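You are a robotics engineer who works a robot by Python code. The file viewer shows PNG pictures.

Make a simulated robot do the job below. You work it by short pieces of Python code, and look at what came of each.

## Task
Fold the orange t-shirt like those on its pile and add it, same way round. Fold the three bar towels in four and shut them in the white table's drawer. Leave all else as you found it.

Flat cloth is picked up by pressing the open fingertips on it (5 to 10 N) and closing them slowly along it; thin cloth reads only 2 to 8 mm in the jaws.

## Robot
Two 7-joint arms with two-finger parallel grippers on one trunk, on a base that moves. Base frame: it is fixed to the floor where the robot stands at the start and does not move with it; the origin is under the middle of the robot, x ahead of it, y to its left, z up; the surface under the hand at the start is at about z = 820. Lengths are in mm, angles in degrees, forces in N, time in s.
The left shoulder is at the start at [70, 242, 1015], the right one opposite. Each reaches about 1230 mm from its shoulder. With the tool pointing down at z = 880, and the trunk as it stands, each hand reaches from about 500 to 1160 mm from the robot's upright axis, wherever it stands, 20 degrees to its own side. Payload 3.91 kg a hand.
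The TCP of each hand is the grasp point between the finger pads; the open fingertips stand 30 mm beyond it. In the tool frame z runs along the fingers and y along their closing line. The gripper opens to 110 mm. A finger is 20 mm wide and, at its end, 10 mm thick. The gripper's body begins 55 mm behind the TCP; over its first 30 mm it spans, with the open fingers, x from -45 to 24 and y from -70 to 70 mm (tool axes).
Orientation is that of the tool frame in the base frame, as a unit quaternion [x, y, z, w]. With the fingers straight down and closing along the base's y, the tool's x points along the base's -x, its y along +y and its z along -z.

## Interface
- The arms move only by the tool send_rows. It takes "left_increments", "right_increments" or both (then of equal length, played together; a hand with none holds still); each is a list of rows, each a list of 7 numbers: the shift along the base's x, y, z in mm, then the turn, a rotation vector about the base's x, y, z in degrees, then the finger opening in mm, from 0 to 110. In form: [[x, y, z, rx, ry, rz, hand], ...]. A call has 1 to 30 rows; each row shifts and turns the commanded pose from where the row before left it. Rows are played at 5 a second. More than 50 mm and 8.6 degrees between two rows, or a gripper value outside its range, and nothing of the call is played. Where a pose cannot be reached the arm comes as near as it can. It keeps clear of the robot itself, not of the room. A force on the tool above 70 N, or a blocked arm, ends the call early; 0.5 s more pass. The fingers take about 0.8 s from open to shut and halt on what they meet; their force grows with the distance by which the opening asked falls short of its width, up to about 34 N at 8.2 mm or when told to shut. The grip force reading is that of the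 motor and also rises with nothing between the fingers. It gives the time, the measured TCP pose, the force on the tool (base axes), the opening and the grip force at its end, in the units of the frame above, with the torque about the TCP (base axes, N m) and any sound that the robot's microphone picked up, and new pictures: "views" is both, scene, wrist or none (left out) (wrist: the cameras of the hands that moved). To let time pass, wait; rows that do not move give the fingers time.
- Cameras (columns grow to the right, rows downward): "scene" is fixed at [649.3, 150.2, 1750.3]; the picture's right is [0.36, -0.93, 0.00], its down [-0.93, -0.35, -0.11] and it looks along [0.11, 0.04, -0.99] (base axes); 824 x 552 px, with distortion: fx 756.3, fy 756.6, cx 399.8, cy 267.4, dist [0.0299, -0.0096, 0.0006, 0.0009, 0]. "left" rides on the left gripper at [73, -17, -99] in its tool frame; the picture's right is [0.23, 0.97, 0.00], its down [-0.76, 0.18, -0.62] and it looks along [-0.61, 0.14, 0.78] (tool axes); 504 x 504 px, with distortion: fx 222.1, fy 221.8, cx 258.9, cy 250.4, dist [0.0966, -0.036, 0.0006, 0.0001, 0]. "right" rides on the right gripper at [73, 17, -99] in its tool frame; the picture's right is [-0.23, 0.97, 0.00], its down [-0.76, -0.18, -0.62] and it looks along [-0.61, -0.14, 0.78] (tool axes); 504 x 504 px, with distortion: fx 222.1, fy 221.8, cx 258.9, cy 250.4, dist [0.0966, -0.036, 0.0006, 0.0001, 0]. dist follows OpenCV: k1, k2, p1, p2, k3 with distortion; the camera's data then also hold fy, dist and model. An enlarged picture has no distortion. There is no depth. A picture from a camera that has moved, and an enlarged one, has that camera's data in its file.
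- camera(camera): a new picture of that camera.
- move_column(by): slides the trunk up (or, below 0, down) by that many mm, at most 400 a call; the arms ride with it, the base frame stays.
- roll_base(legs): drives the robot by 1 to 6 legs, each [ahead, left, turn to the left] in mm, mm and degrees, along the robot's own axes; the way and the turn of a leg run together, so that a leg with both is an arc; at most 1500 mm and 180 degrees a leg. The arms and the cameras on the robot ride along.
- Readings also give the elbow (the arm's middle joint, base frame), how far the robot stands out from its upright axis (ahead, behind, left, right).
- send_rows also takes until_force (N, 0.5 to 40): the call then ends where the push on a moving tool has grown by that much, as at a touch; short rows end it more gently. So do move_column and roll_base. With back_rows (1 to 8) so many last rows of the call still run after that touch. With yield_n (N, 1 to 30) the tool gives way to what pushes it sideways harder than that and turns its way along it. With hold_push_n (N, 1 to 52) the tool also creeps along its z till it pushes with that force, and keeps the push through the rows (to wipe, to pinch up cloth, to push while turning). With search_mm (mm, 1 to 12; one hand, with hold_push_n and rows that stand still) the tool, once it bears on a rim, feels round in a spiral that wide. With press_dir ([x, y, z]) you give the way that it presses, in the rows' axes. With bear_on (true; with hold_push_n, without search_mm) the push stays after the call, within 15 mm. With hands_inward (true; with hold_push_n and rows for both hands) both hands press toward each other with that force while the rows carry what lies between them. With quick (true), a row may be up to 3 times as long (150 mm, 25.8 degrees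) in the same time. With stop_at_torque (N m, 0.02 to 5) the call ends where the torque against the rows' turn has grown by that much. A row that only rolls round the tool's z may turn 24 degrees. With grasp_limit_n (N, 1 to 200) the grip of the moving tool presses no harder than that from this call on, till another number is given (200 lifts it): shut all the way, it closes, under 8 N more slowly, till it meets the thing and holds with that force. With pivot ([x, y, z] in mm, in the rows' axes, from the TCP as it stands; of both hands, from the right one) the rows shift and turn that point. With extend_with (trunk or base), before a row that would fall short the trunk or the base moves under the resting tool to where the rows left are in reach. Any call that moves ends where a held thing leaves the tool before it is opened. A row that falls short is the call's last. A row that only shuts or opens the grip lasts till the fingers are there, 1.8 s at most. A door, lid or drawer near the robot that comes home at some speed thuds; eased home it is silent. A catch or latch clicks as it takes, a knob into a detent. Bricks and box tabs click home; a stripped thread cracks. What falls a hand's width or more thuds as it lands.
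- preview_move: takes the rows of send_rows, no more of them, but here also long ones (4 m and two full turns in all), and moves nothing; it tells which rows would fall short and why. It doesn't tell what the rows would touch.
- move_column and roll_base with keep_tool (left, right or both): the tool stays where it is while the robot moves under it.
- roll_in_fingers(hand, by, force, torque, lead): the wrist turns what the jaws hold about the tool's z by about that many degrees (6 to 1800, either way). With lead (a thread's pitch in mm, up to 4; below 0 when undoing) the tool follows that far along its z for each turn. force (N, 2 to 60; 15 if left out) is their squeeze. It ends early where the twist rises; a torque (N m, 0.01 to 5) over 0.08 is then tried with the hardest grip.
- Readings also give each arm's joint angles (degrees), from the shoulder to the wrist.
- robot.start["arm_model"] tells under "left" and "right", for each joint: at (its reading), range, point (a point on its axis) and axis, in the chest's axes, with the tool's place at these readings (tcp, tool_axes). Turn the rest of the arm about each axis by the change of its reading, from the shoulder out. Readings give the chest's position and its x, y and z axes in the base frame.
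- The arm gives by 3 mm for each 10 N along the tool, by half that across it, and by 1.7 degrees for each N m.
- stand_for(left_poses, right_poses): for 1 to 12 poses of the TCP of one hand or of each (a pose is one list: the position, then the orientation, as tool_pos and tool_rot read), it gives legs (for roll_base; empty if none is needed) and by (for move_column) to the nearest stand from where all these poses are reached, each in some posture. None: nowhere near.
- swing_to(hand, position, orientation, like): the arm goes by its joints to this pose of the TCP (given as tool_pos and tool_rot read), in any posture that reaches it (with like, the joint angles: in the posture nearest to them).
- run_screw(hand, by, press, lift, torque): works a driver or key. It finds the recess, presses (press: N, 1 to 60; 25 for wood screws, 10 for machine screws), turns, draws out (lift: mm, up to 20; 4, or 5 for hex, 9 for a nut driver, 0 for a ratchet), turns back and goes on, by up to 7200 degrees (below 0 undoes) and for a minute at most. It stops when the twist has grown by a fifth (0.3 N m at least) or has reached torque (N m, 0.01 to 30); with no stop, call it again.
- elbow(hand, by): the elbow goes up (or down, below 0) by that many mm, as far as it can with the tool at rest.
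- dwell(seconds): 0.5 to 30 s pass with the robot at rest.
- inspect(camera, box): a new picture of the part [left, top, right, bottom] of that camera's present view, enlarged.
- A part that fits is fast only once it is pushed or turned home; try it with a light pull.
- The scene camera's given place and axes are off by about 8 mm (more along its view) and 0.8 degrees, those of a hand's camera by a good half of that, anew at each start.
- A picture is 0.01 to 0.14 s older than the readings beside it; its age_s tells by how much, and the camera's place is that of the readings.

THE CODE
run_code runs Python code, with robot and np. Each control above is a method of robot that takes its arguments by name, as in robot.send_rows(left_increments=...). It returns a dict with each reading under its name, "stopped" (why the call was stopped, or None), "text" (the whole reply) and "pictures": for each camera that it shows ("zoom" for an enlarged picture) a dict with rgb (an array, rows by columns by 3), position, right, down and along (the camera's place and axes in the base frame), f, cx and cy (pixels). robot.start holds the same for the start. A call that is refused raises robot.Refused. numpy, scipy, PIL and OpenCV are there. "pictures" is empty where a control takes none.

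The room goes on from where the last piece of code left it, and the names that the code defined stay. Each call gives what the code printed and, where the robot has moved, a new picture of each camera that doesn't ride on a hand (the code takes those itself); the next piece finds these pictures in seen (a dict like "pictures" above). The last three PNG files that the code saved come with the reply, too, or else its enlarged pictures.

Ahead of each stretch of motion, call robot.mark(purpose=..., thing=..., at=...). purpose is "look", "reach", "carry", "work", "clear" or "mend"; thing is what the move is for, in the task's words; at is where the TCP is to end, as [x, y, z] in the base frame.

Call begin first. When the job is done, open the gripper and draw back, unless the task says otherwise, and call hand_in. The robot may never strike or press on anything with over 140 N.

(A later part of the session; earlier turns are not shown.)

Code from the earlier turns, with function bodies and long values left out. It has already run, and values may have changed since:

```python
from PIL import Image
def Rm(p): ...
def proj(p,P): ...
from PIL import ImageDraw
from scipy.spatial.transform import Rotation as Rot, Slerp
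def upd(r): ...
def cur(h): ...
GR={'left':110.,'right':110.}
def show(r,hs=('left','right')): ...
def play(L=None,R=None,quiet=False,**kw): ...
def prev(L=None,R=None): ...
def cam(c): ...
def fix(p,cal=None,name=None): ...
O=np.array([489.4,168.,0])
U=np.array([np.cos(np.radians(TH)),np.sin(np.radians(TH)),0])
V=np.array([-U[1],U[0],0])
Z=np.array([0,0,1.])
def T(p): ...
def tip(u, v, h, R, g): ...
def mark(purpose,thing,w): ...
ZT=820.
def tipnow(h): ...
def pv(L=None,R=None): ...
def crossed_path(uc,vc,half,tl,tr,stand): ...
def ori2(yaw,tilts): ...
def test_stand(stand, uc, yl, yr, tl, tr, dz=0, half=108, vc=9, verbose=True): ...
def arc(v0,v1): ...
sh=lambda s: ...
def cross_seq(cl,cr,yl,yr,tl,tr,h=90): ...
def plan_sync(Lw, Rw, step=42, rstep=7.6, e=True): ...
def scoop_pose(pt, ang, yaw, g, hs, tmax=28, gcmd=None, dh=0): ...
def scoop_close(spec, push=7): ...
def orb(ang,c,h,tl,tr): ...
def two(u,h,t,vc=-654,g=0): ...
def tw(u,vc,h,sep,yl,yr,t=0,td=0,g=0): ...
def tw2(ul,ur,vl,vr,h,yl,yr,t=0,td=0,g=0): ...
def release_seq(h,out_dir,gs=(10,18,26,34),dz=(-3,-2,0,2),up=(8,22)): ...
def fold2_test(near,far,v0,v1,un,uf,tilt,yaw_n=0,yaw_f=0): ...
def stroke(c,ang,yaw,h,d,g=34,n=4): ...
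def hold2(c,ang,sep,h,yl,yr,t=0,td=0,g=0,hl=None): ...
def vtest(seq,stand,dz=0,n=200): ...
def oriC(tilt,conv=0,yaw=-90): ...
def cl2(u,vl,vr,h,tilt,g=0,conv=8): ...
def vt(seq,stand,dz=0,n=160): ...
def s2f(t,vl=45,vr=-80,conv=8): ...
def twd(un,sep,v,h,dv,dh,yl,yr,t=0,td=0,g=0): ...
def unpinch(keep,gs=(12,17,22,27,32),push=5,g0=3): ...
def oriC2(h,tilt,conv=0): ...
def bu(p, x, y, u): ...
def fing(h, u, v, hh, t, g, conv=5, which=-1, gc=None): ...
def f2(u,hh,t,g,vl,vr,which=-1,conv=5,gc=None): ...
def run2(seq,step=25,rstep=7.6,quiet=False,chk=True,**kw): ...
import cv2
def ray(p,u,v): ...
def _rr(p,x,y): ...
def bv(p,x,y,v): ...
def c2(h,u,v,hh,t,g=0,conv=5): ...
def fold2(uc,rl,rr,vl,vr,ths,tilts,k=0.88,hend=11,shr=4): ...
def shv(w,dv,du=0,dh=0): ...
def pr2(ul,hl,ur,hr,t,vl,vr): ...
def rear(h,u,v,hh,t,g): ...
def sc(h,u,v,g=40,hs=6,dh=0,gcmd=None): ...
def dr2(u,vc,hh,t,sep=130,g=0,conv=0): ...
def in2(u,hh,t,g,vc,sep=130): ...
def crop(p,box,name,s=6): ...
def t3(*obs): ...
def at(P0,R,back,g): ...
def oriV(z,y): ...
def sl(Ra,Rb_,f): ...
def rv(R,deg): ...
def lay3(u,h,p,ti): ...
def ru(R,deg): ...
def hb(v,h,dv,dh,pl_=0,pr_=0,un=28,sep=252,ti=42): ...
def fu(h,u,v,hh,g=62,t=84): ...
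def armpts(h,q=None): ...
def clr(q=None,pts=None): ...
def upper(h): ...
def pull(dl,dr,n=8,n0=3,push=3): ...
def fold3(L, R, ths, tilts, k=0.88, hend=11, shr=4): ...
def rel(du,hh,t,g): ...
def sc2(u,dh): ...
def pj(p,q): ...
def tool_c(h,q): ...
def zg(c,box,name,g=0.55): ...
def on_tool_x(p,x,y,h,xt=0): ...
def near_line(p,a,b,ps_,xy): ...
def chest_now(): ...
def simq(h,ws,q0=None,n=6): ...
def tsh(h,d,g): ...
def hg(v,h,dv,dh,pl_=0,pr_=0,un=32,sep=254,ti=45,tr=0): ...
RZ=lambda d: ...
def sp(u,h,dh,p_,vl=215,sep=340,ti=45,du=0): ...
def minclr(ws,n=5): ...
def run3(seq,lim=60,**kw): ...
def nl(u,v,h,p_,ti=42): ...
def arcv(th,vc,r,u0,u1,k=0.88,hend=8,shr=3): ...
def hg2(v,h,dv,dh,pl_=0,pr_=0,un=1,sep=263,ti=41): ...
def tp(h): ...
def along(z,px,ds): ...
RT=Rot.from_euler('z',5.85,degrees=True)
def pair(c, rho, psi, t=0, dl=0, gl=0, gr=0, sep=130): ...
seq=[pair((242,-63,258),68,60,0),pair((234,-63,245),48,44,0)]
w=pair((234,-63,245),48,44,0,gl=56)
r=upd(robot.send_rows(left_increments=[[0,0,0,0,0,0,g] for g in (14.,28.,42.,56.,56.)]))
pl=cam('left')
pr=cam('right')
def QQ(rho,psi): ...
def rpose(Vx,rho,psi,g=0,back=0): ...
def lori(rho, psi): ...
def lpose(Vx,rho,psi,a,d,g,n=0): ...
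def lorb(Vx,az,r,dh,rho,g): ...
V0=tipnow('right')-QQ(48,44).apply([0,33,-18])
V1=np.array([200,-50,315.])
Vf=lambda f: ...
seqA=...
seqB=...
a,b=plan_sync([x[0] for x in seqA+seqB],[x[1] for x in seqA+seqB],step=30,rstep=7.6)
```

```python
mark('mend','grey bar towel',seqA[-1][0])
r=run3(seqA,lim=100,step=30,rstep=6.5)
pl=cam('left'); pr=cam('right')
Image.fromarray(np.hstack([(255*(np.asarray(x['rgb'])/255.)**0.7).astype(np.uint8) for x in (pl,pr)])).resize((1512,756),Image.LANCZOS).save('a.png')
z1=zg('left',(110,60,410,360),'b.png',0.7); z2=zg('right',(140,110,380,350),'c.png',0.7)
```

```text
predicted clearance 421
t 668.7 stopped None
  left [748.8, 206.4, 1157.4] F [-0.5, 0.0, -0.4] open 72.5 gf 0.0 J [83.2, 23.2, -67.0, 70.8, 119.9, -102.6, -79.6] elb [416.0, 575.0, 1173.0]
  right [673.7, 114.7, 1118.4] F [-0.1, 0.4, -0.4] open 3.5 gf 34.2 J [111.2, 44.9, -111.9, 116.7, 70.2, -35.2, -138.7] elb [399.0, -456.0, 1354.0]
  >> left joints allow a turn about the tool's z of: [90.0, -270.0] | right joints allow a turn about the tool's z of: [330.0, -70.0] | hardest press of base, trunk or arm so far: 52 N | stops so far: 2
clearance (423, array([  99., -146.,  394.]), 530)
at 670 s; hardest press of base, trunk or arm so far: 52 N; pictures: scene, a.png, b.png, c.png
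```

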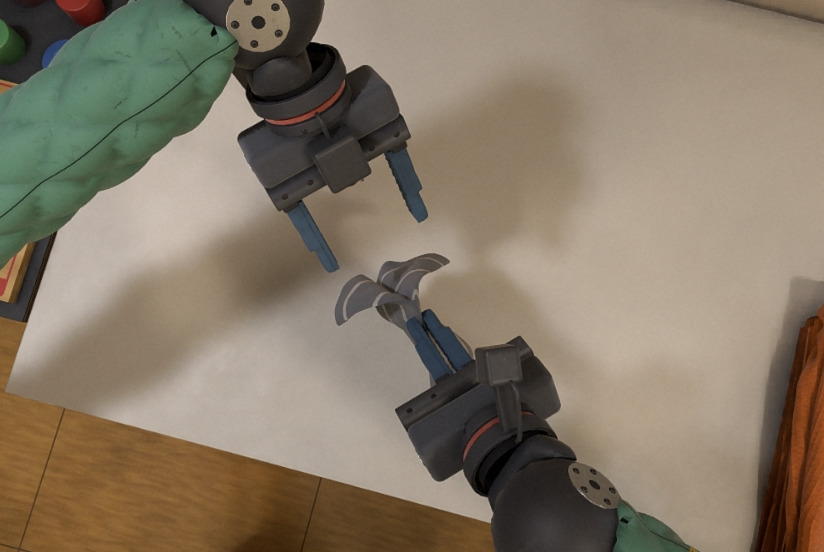

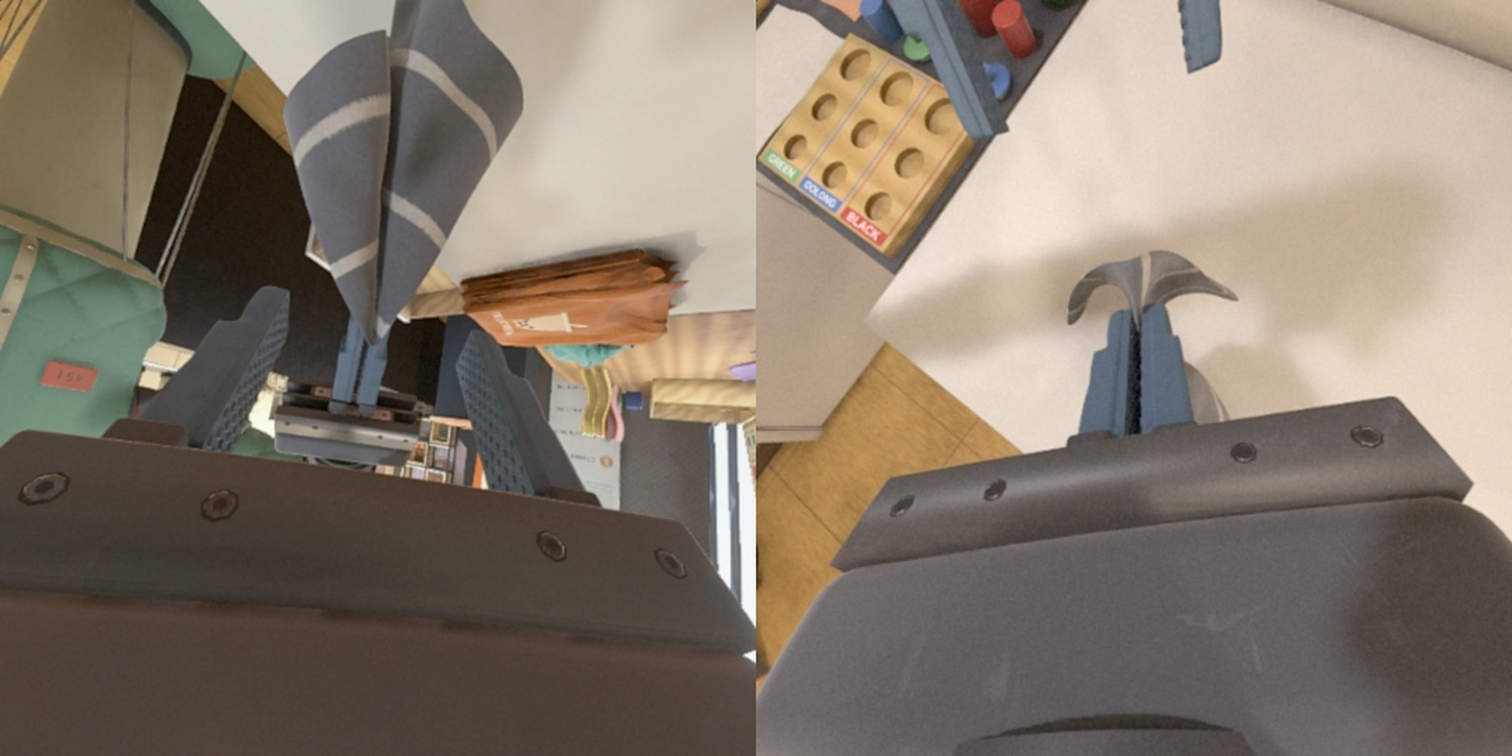

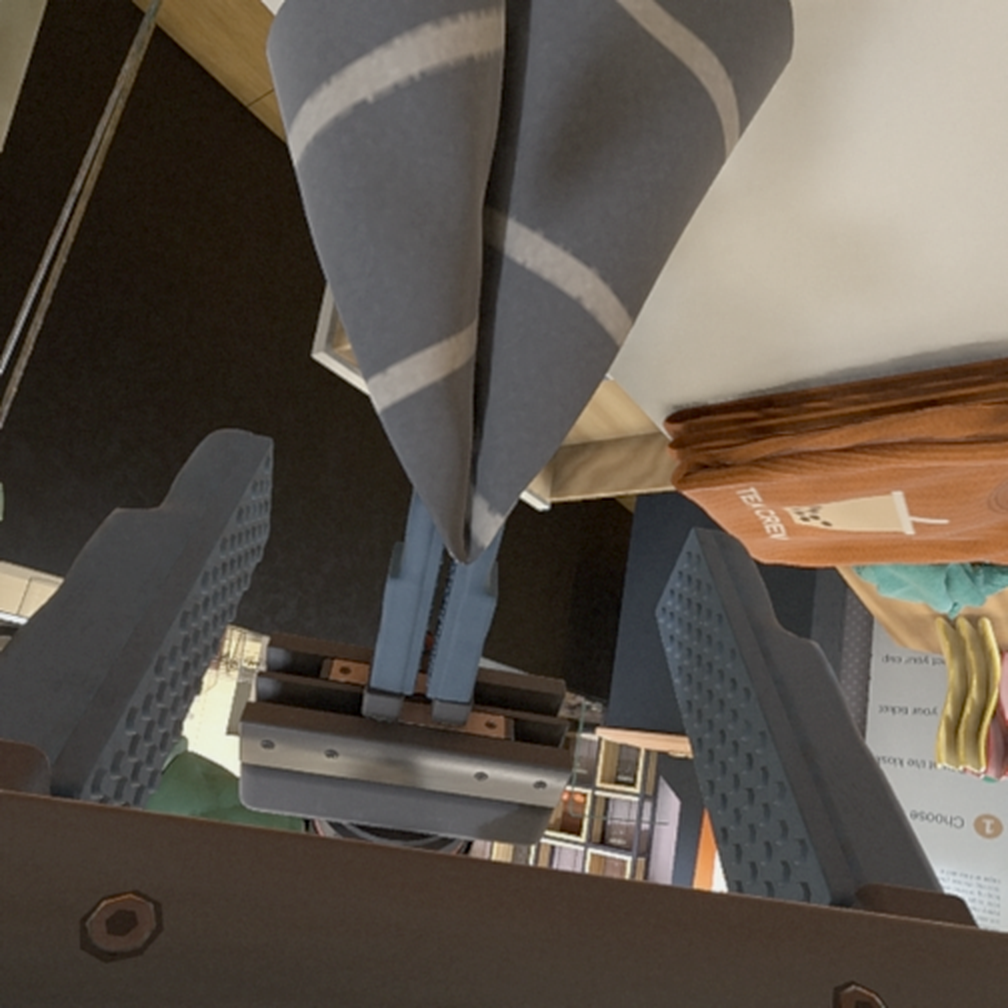

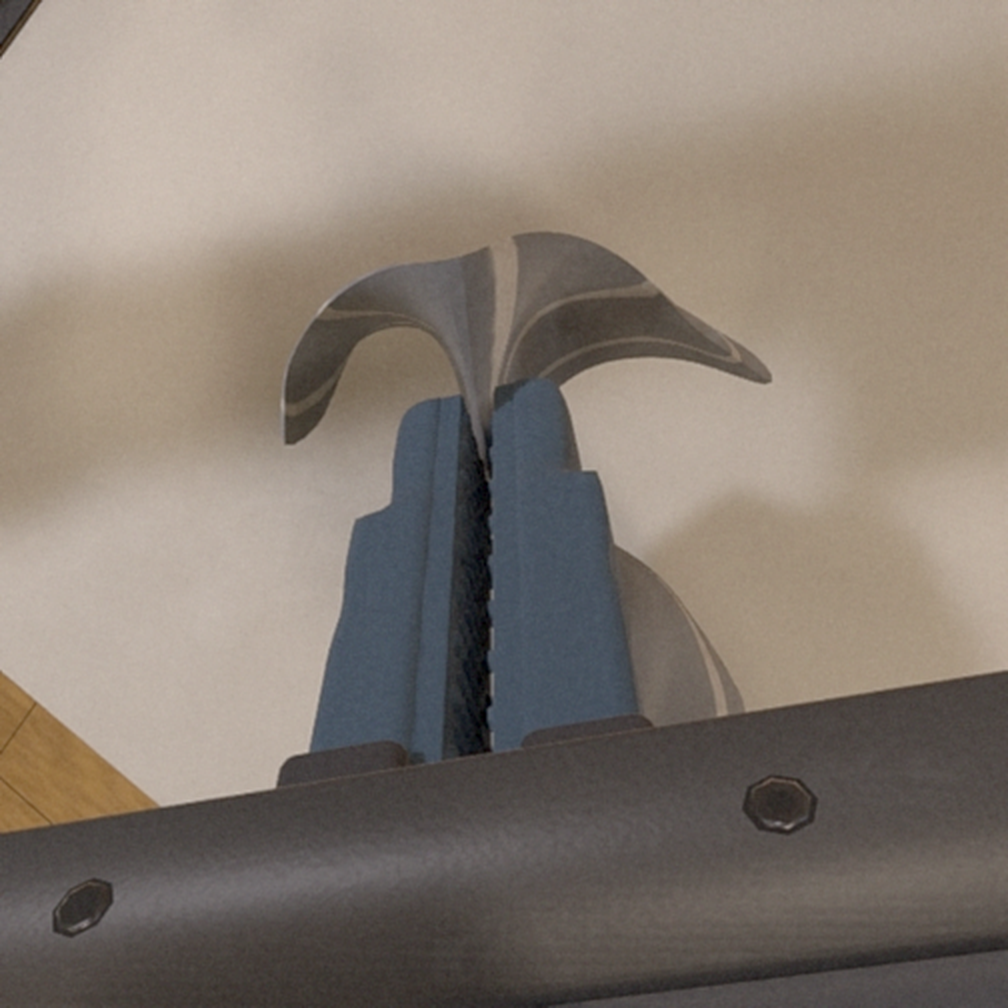

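```python
def tri2(pa,xa,pb,xb):
    A=np.zeros((3,3));b=np.zeros(3);L=[]
    for p,x in((pa,xa),(pb,xb)):
        p=fix(p); d=ray(p,*x); M=np.eye(3)-np.outer(d,d); A+=M; b+=M@np.array(p['position']); L.append((M,np.array(p['position'])))
    X=np.linalg.solve(A,b); return T(X),np.linalg.norm(L[0][0]@(X-L[0][1]))*2
def nad(X,Vx,rho,psi):
    q=QQ(rho,psi).inv().apply(np.array(X)-Vx); return np.round([q[0],-q[2],q[1]],1)
for nm,a,b in(('vertex',(466,560),(490,248)),('A1',(372,397),(322,315)),('A2',(292,150),(287,408)),('B1',(628,333),(655,288)),('B2',(730,160),(738,355))):
    X,e=tri2(z1,np.array(a)/2,z2,np.array(b)/2); print(nm,'n,a,d',nad(X,V1,48,135),round(e,1))
print(nad(tipnow('left'),V1,48,135),nad(tipnow('right'),V1,48,135))
```

```text
vertex n,a,d [-5.7  9.1  3.7] 5.8
A1 n,a,d [26.2 40.8 18.8] 2.3
A2 n,a,d [54.8 83.1 54.2] 3.6
B1 n,a,d [-33.   63.7  37.6] 0.2
B2 n,a,d [-53.5 102.4  76.1] 0.1
[ -0.1  50.  -45.2] [ 0.4 18.  33. ]
at 670 s; hardest press of base, trunk or arm so far: 52 N; pictures: none, as the robot has not moved
```

```python
Rr=rpose(V1,48,135)
seq=[(lpose(V1,48,135,a,d,g),Rr) for a,d,g in ((34,5,70),(32,48,68),(50,54,46),(68,50,26),(86,40,14))]
mark('mend','grey bar towel',seq[-1][0])
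a,b=plan_sync([x[0] for x in seq],[x[1] for x in seq],step=11,rstep=7.6); print(len(a))
r=play(a,None)
pl=cam('left'); pr=cam('right')
Image.fromarray(np.hstack([(255*(np.asarray(x['rgb'])/255.)**0.7).astype(np.uint8) for x in (pl,pr)])).resize((1512,756),Image.LANCZOS).save('a.png')
z1=zg('left',(110,60,410,360),'b.png',0.7); z2=zg('right',(140,60,380,300),'c.png',0.7)
```

```text
16
t 673.5 stopped None
  left [729.0, 182.4, 1069.8] F [-0.8, 0.0, -0.4] open 13.3 gf 0.1 J [78.0, 24.0, -69.3, 75.4, 117.0, -96.9, -80.1] elb [407.0, 581.0, 1126.0]
  >> left joints allow a turn about the tool's z of: [90.0, -280.0] | hardest press of base, trunk or arm so far: 52 N | stops so far: 2
at 674 s; hardest press of base, trunk or arm so far: 52 N; pictures: scene, a.png, b.png, c.png
```

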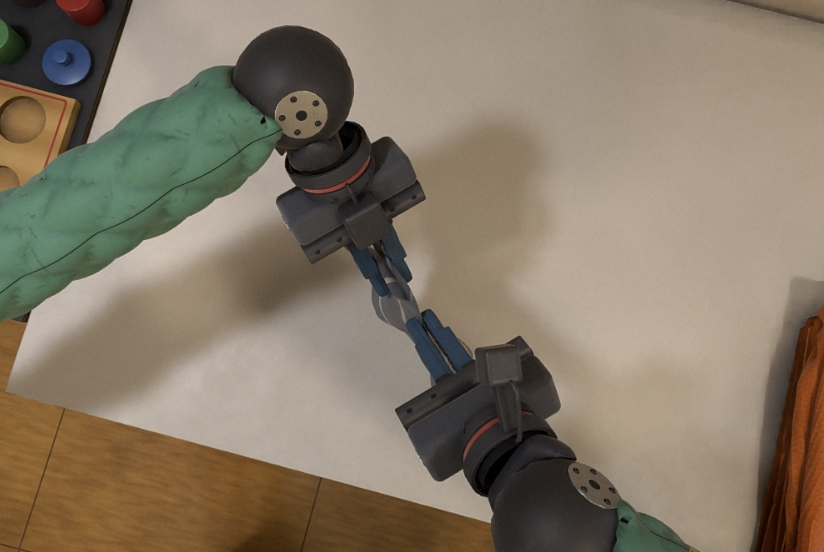

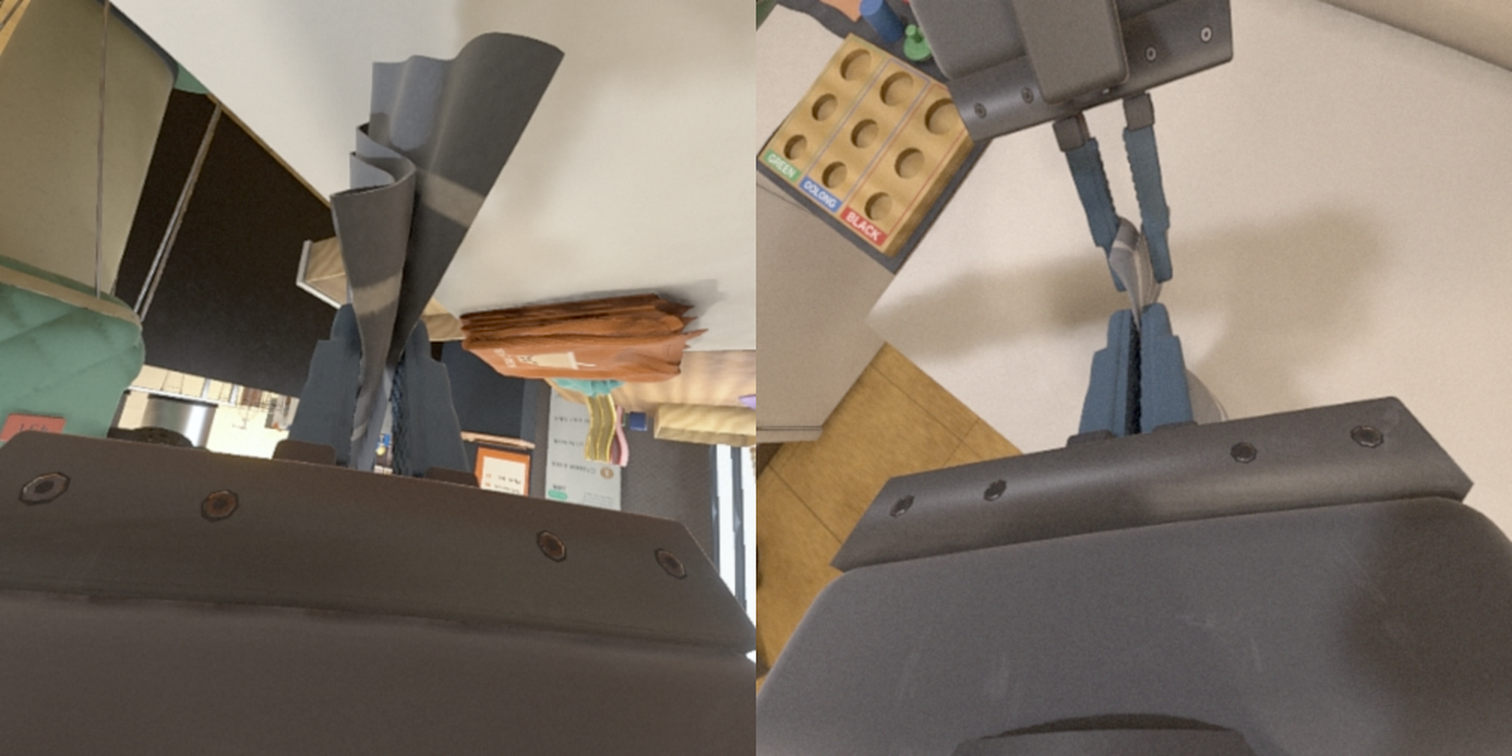

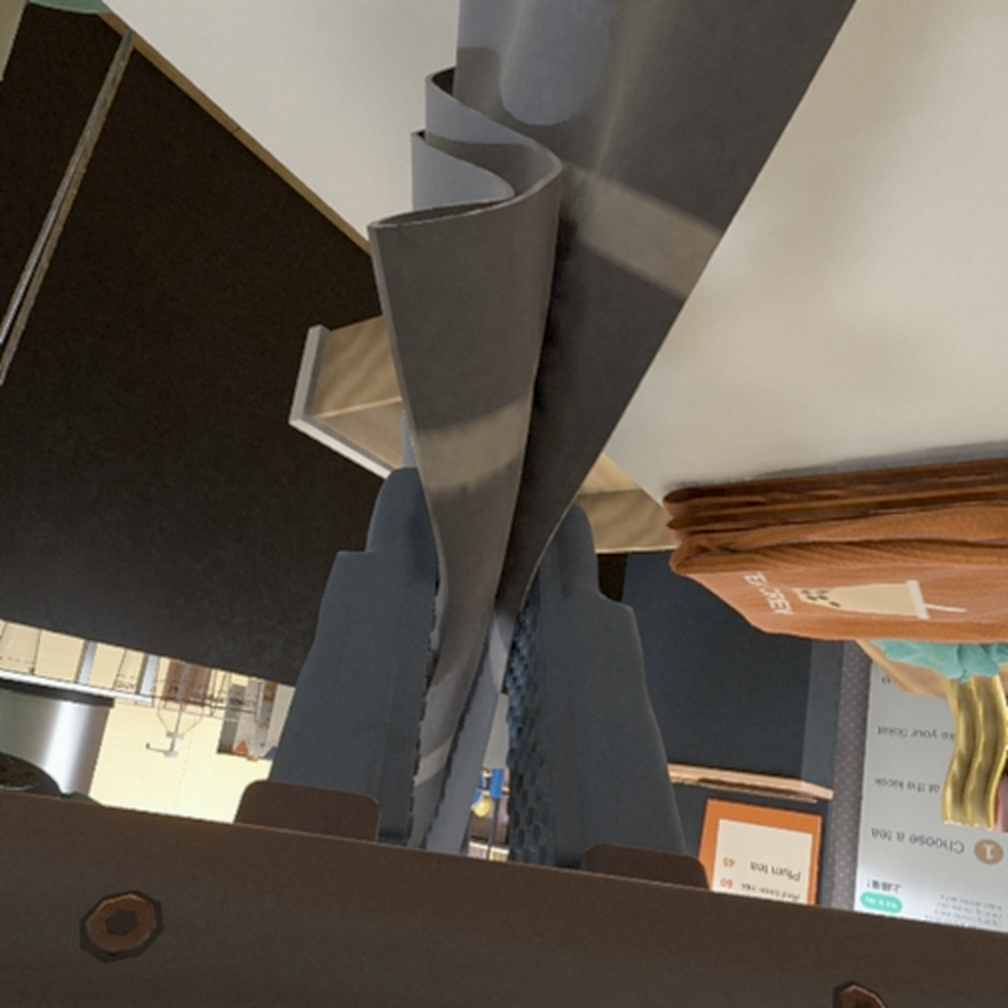

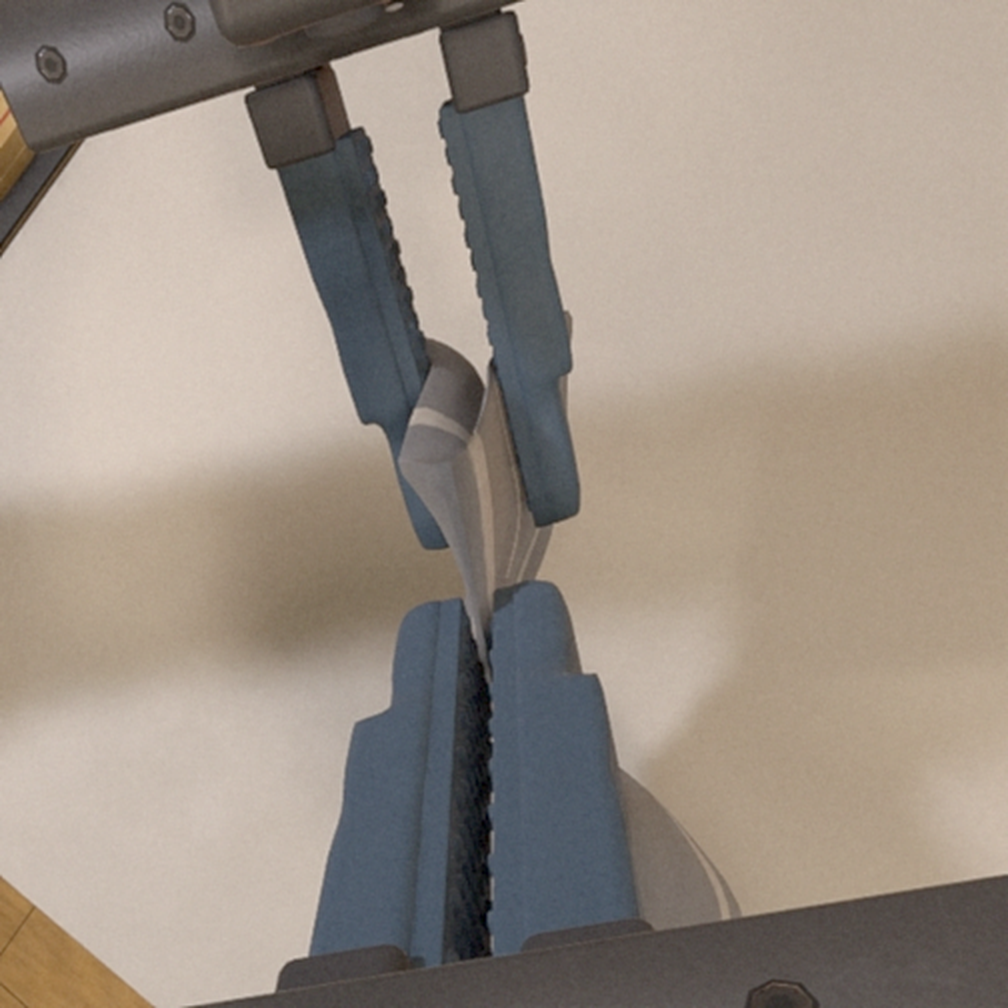

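```python
def on_plane(p,px,axis,val,Vx,rho,psi):
    p=fix(p); d=ray(p,*px); A=nad(T(np.array(p['position'])),Vx,rho,psi); B=nad(T(np.array(p['position'])+300*d),Vx,rho,psi)
    return np.round(A+(B-A)*(val-A[axis])/(B-A)[axis],1)
for nm,px in(('A',(430,342)),('B',(492,366)),('tipA',(432,548)),('tipB',(555,522))):
    print(nm,on_plane(z2,np.array(px)/2,1,76,V1,48,135),on_plane(z2,np.array(px)/2,1,90,V1,48,135))
print('vertex',on_plane(z2,(400/2,458/2),1,4,V1,48,135))
for nm,px,n in(('A end',(372,228),12),('A st2',(425,470),8),('B st2',(700,260),-18)):
    print(nm,[on_plane(z1,np.array(px)/2,1,a,V1,48,135) for a in (105,120,135)])
```

```text
A [ 3.4 76.   4.5] [ 5.1 90.   7.7]
B [-6.8 76.  11.3] [-5.8 90.  15. ]
tipA [14.6 76.  44.3] [17.  90.  50.4]
tipB [-12.2  76.   44.7] [-11.7  90.   50.9]
vertex [ 2.3  4.  -0. ]
A end [array([ 36.3, 105. , 143.1]), array([ 28.8, 120. ,  74.6]), array([ 21.4, 135. ,   6.1])]
A st2 [array([ 11.9, 105. ,  16.2]), array([ 12. , 120. , -13.2]), array([ 12. , 135. , -42.6])]
B st2 [array([-69.2, 105. , 213.9]), array([-44.1, 120. , 123.6]), array([-19.1, 135. ,  33.3])]
at 674 s; hardest press of base, trunk or arm so far: 52 N; pictures: none, as the robot has not moved
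```

```python
a=[lpose(V1,48,135,*x) for x in ((87,39,10),(88,36,7),(88,32,7),(88,28,7),(88,27,7),(88,27,0),(88,27,0))]
mark('mend','grey bar towel',a[-1])
r=play(a,None)
pl=cam('left'); pr=cam('right')
Image.fromarray(np.hstack([(255*(np.asarray(x['rgb'])/255.)**0.7).astype(np.uint8) for x in (pl,pr)])).resize((1512,756),Image.LANCZOS).save('a.png')
z2=zg('right',(180,90,340,250),'c.png',0.7)
```

```text
t 675.9 stopped None
  left [736.7, 191.4, 1078.5] F [-0.4, -0.1, -0.4] open 3.1 gf 28.7 J [78.7, 23.9, -69.0, 74.1, 116.8, -98.0, -80.8] elb [408.0, 581.0, 1132.0]
  >> left joints allow a turn about the tool's z of: [90.0, -280.0] | hardest press of base, trunk or arm so far: 52 N | stops so far: 2
at 676 s; hardest press of base, trunk or arm so far: 52 N; pictures: scene, a.png, c.png
```

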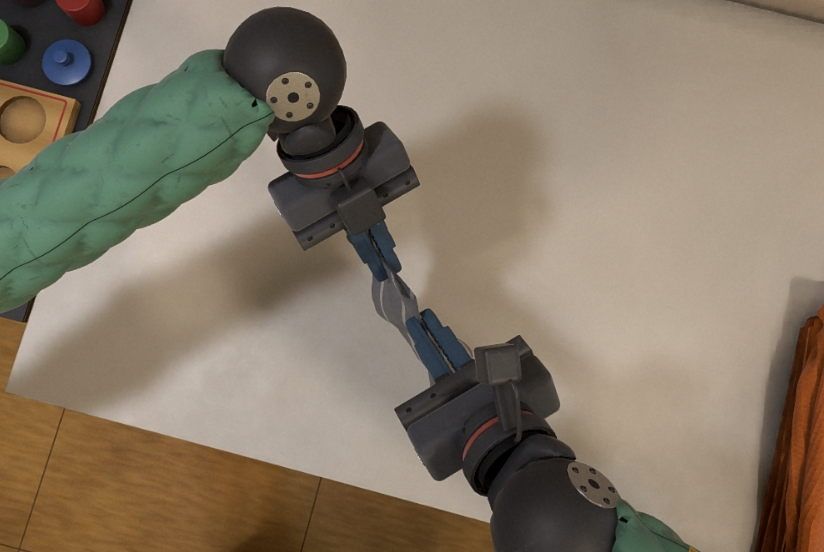

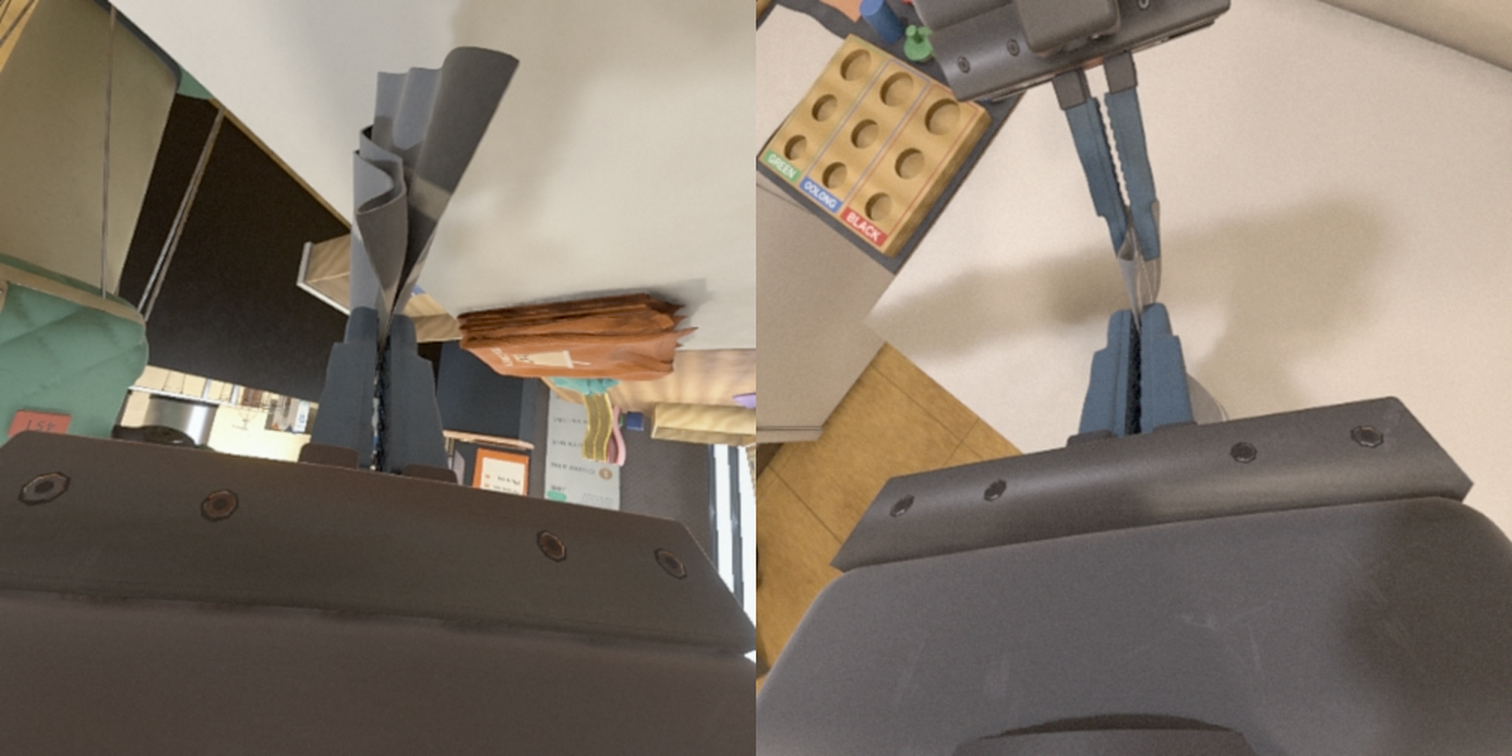

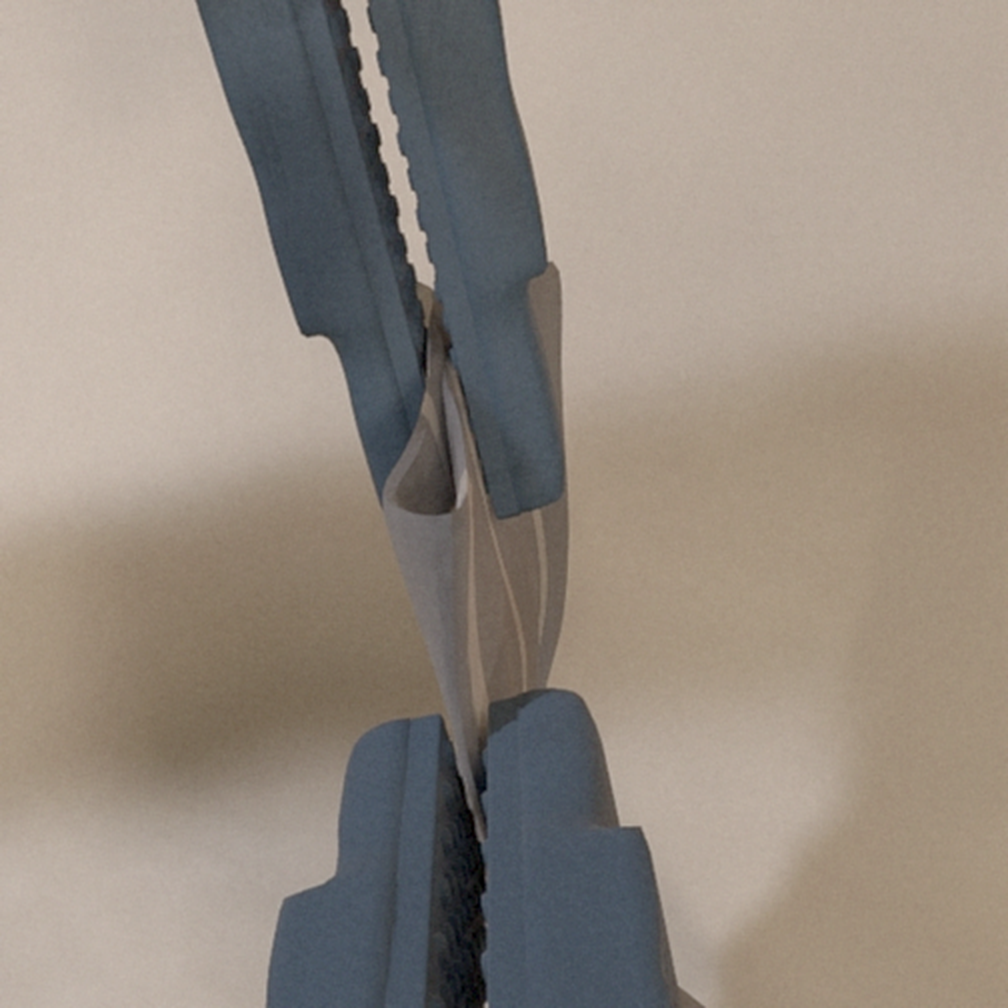

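```python
seq=[(lpose(V1,68,135,88,27,0),rpose(V1,68,135)),(lpose(V1,86,135,88,27,0),rpose(V1,86,135))]
mark('mend','grey bar towel',seq[-1][0])
r=run3(seq,lim=100,step=25,rstep=7,quiet=True)
seq=[(lpose(V1,87,135,88,27,0),rpose(V1,86,135,30)),(lpose(V1,89,135,88,27,0),rpose(V1,82,135,44,-30)),(lpose(V1,90,135,88,27,0),rpose(V1,76,135,44,-60))]
r=run3(seq,lim=100,step=18,rstep=7)
pl=cam('left'); pr=cam('right')
Image.fromarray(np.hstack([(255*(np.asarray(x['rgb'])/255.)**0.7).astype(np.uint8) for x in (pl,pr)])).resize((1512,756),Image.LANCZOS).save('a.png')
z1=zg('left',(130,40,390,300),'b.png',0.7); z2=zg('right',(120,90,400,370),'c.png',0.7)
```

```text
predicted clearance 245
clearance (255, array([-172., -645.,  281.]), 281)
predicted clearance 251
t 680.3 stopped None
  left [750.0, 206.6, 1137.9] F [-0.3, -0.4, -0.3] open 3.1 gf 28.4 J [92.7, 24.0, -80.8, 83.3, 90.9, -100.3, -75.6] elb [415.0, 580.0, 1247.0]
  right [717.8, 169.1, 1091.1] F [-0.4, 0.4, -0.3] open 43.3 gf 0.1 J [84.0, 44.2, -90.7, 113.2, 19.3, -26.5, -112.1] elb [424.0, -446.0, 1173.0]
  >> left joints allow a turn about the tool's z of: [90.0, -250.0] | right joints allow a turn about the tool's z of: [300.0, -150.0] | hardest press of base, trunk or arm so far: 52 N | stops so far: 2
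clearance (306, array([  21., -334.,  331.]), 350)
at 681 s; hardest press of base, trunk or arm so far: 52 N; pictures: scene, a.png, b.png, c.png
```

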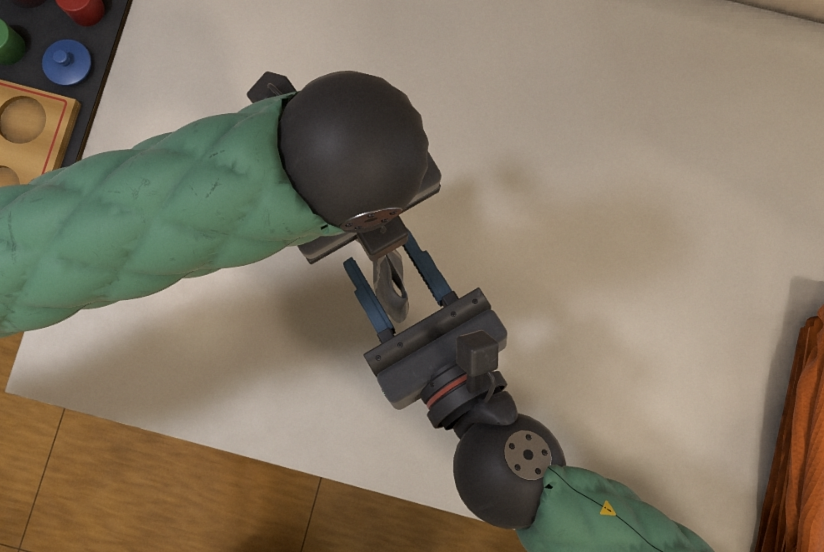

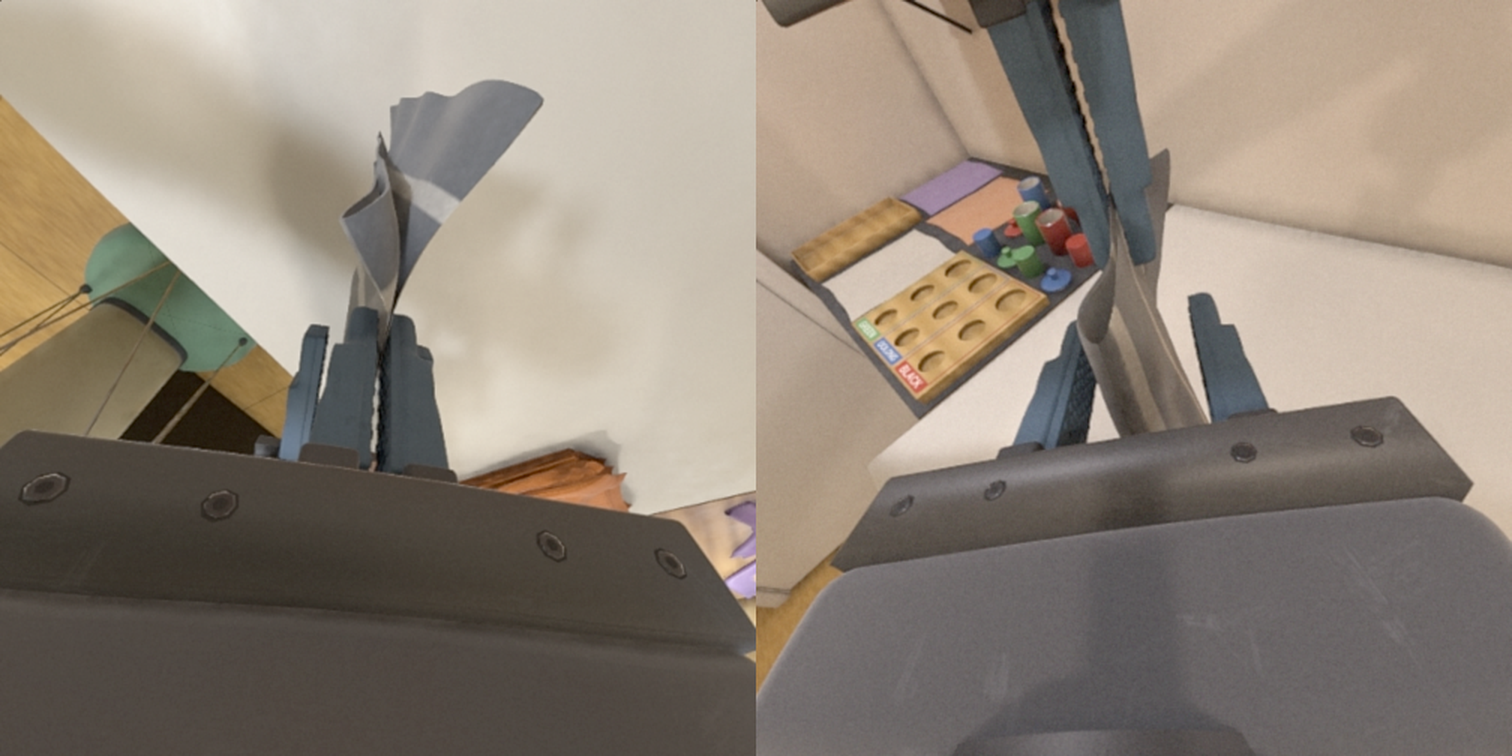

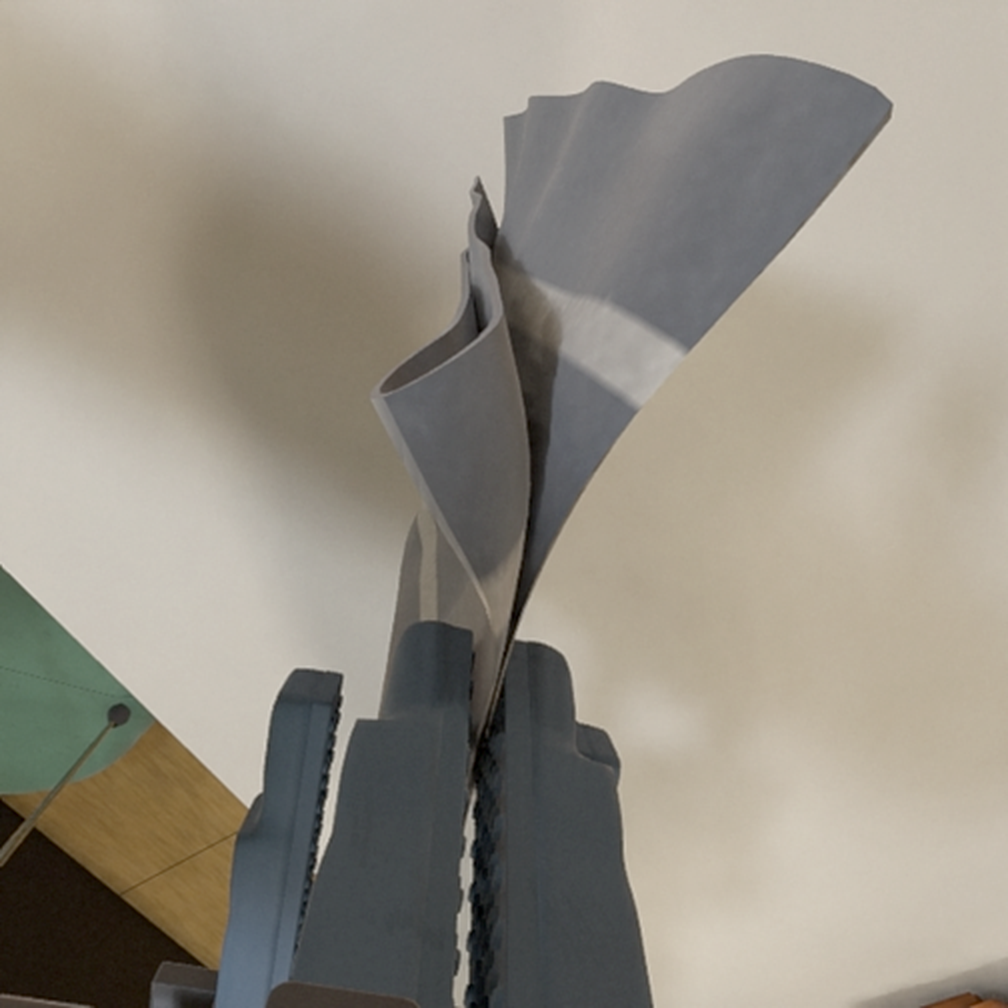

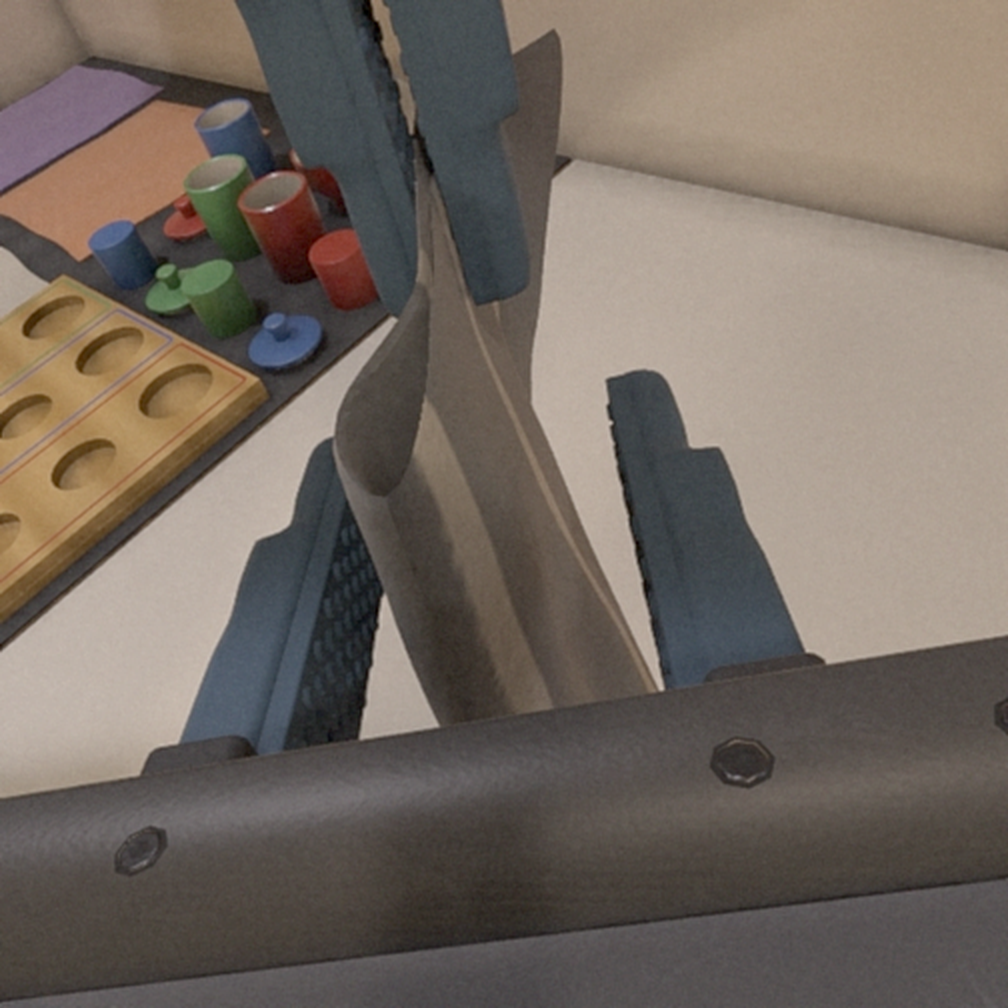

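```python
def lt(u,v,hh,t=0,g=0,psi=90):   # left hand, closing along v, camera on the far side; t: tips lean toward -v
    return tip(u,v,hh,RT*Rot.from_euler('x',-t,degrees=True)*RT.inv()*lori(90,psi),g)
def rt(u,v,hh,rho,psi,g): return tip(u,v,hh,RT*QQ(rho,psi)*RT.inv()*oriC2('right',0,0),g)
seq=[(lpose(V1,90,135,88,27,0),rpose(V1,78,135,44,20)),(lt(255,10,286,psi=122),rt(135,-140,283,80,138,44)),(lt(225,-15,275,psi=90),rt(75,-255,270,80,148,36))]
simq('left',[x[0] for x in seq]); simq('right',[x[1] for x in seq])
print([np.round(T(x[1][0])) for x in seq],np.round(T(cur('right')[0])))
robot.mark(purpose='clear',thing='grey bar towel',at=[float(x) for x in seq[-1][1][0]])
r=run3(seq,lim=100,step=32,rstep=7)
pl=cam('left'); pr=cam('right')
Image.fromarray(np.hstack([(255*(np.asarray(x['rgb'])/255.)**0.7).astype(np.uint8) for x in (pl,pr)])).resize((1512,756),Image.LANCZOS).save('a.png')
```

```text
[  92.   24.  -81.   82.   91. -100.  -76.] err 0.0 elb [-25. 413. 422.] wr [262.  12. 508.] 
   [  92.   24.  -81.   84.   91. -100.  -88.] err 0.0 elb [-26. 415. 420.] wr [255.  10. 506.] 
   [  91.   24.  -81.   88.   91.  -99. -116.] err 0.0 elb [-24. 411. 413.] wr [225. -15. 495.] 
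   [  83.   52.  -89.  121.   18.  -26. -111.] err 0.0 elb [-173. -660.  349.] wr [  42. -208.  329.] 307
   [  82.   64.  -90.  127.   17.  -16. -113.] err 0.0 elb [-268. -729.  356.] wr [ -10. -301.  321.] 296
   [ 110.   78. -123.  127.   14.   10. -111.] err 0.0 elb [-387. -779.  426.] wr [ -40. -439.  308.] 273
[array([173., -77., 289.]), array([ 115., -162.,  288.]), array([  59., -280.,  275.])] [227. -22. 271.]
predicted clearance 273
t 683.5 stopped None
  left [714.2, 176.9, 1125.3] F [0.0, -0.4, -0.4] open 3.1 gf 28.6 J [92.0, 24.2, -81.1, 88.5, 91.7, -99.0, -115.4] elb [415.0, 582.0, 1238.0]
  right [577.1, -104.0, 1095.5] F [0.0, 0.7, -0.1] open 37.1 gf 0.1 J [114.1, 77.5, -126.5, 127.5, 15.3, 9.8, -111.4] elb [174.0, -644.0, 1253.0]
  >> left joints allow a turn about the tool's z of: [50.0, -290.0] | right joints allow a turn about the tool's z of: [310.0, -140.0] | hardest press of base, trunk or arm so far: 52 N | stops so far: 2
clearance (278, array([ -18., -394.,  304.]), 429)
at 684 s; hardest press of base, trunk or arm so far: 52 N; pictures: scene, a.png
```

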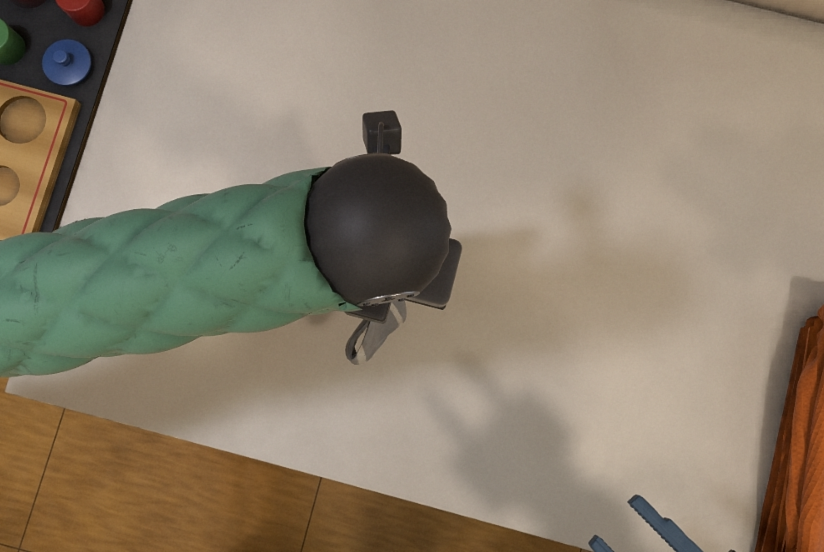

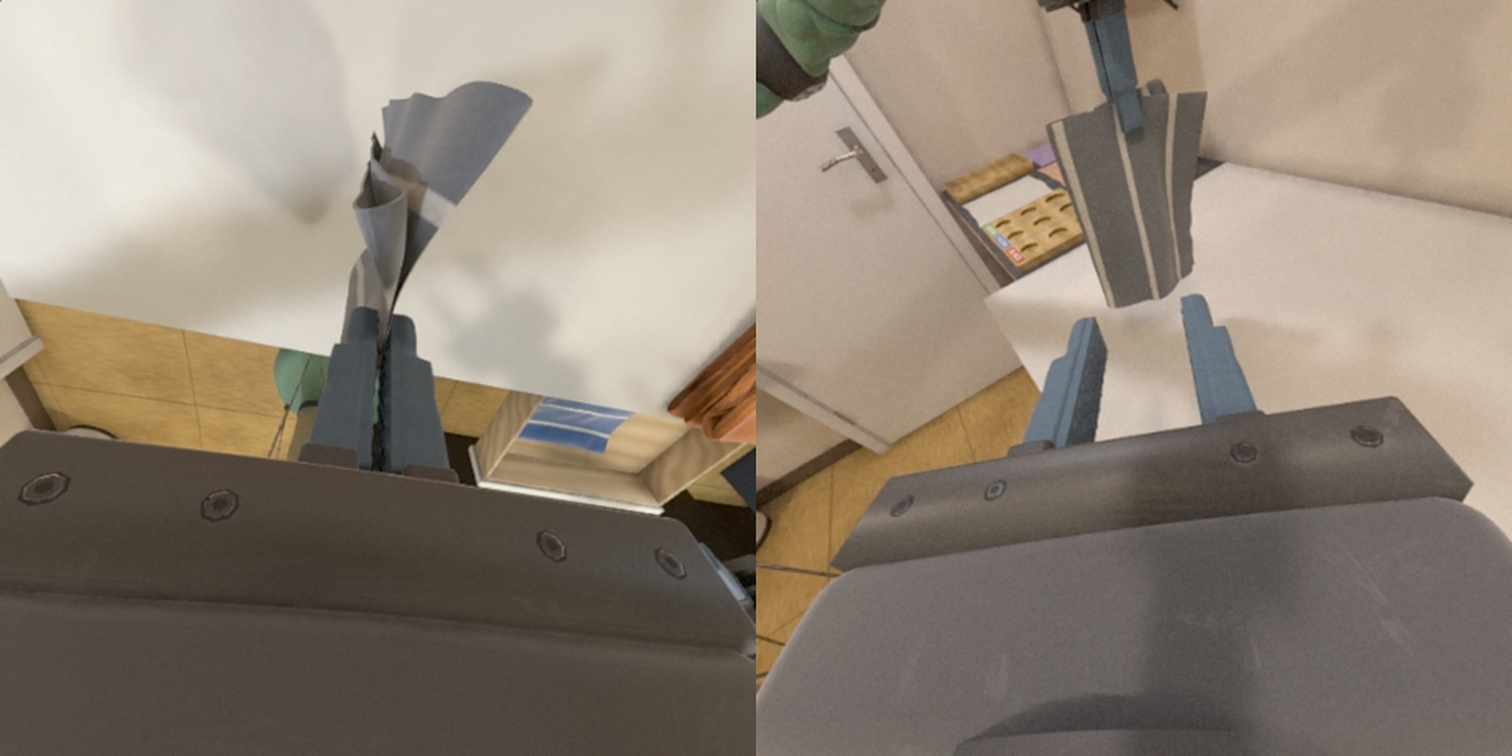

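```python
z2=zg('right',(170,35,350,215),'b.png',0.6)
def oV(p,v,ur,hr,s,name,gamma=0.6):
    p=fix(p); us=np.arange(ur[0],ur[1],1/s); hs=np.arange(hr[1],hr[0],-1/s); Uu,Hh=np.meshgrid(us,hs)
    PP=O+Uu[...,None]*U+v*V+(ZT+Hh)[...,None]*Z; uv=proj(p,PP).astype(np.float32)
    im=cv2.remap(np.asarray(p['rgb']).astype(np.uint8),uv[...,0],uv[...,1],cv2.INTER_CUBIC); im=(255*(im/255.)**gamma).astype(np.uint8)
    I=Image.fromarray(im);D=ImageDraw.Draw(I,'RGBA')
    for x in range(int(np.ceil(ur[0]/20)*20),int(ur[1]),20): D.line([((x-ur[0])*s,0),((x-ur[0])*s,I.height)],fill=(0,255,255,35)); D.text(((x-ur[0])*s+2,2),str(x),fill=(255,255,0,255))
    for y in range(int(np.ceil(hr[0]/20)*20),int(hr[1]),20): D.line([(0,(hr[1]-y)*s),(I.width,(hr[1]-y)*s)],fill=(0,255,255,35)); D.text((2,(hr[1]-y)*s-11),str(y),fill=(255,255,0,255))
    I.save(name)
print(tipnow('left')); oV(z2,-15,(100,330),(70,330),3.4,'a.png')
z1=zg('left',(310,250,480,360),'c.png',0.7)
```

```text
[224.4 -14.4 275.3]
at 684 s; hardest press of base, trunk or arm so far: 52 N; pictures: b.png, a.png, c.png
```

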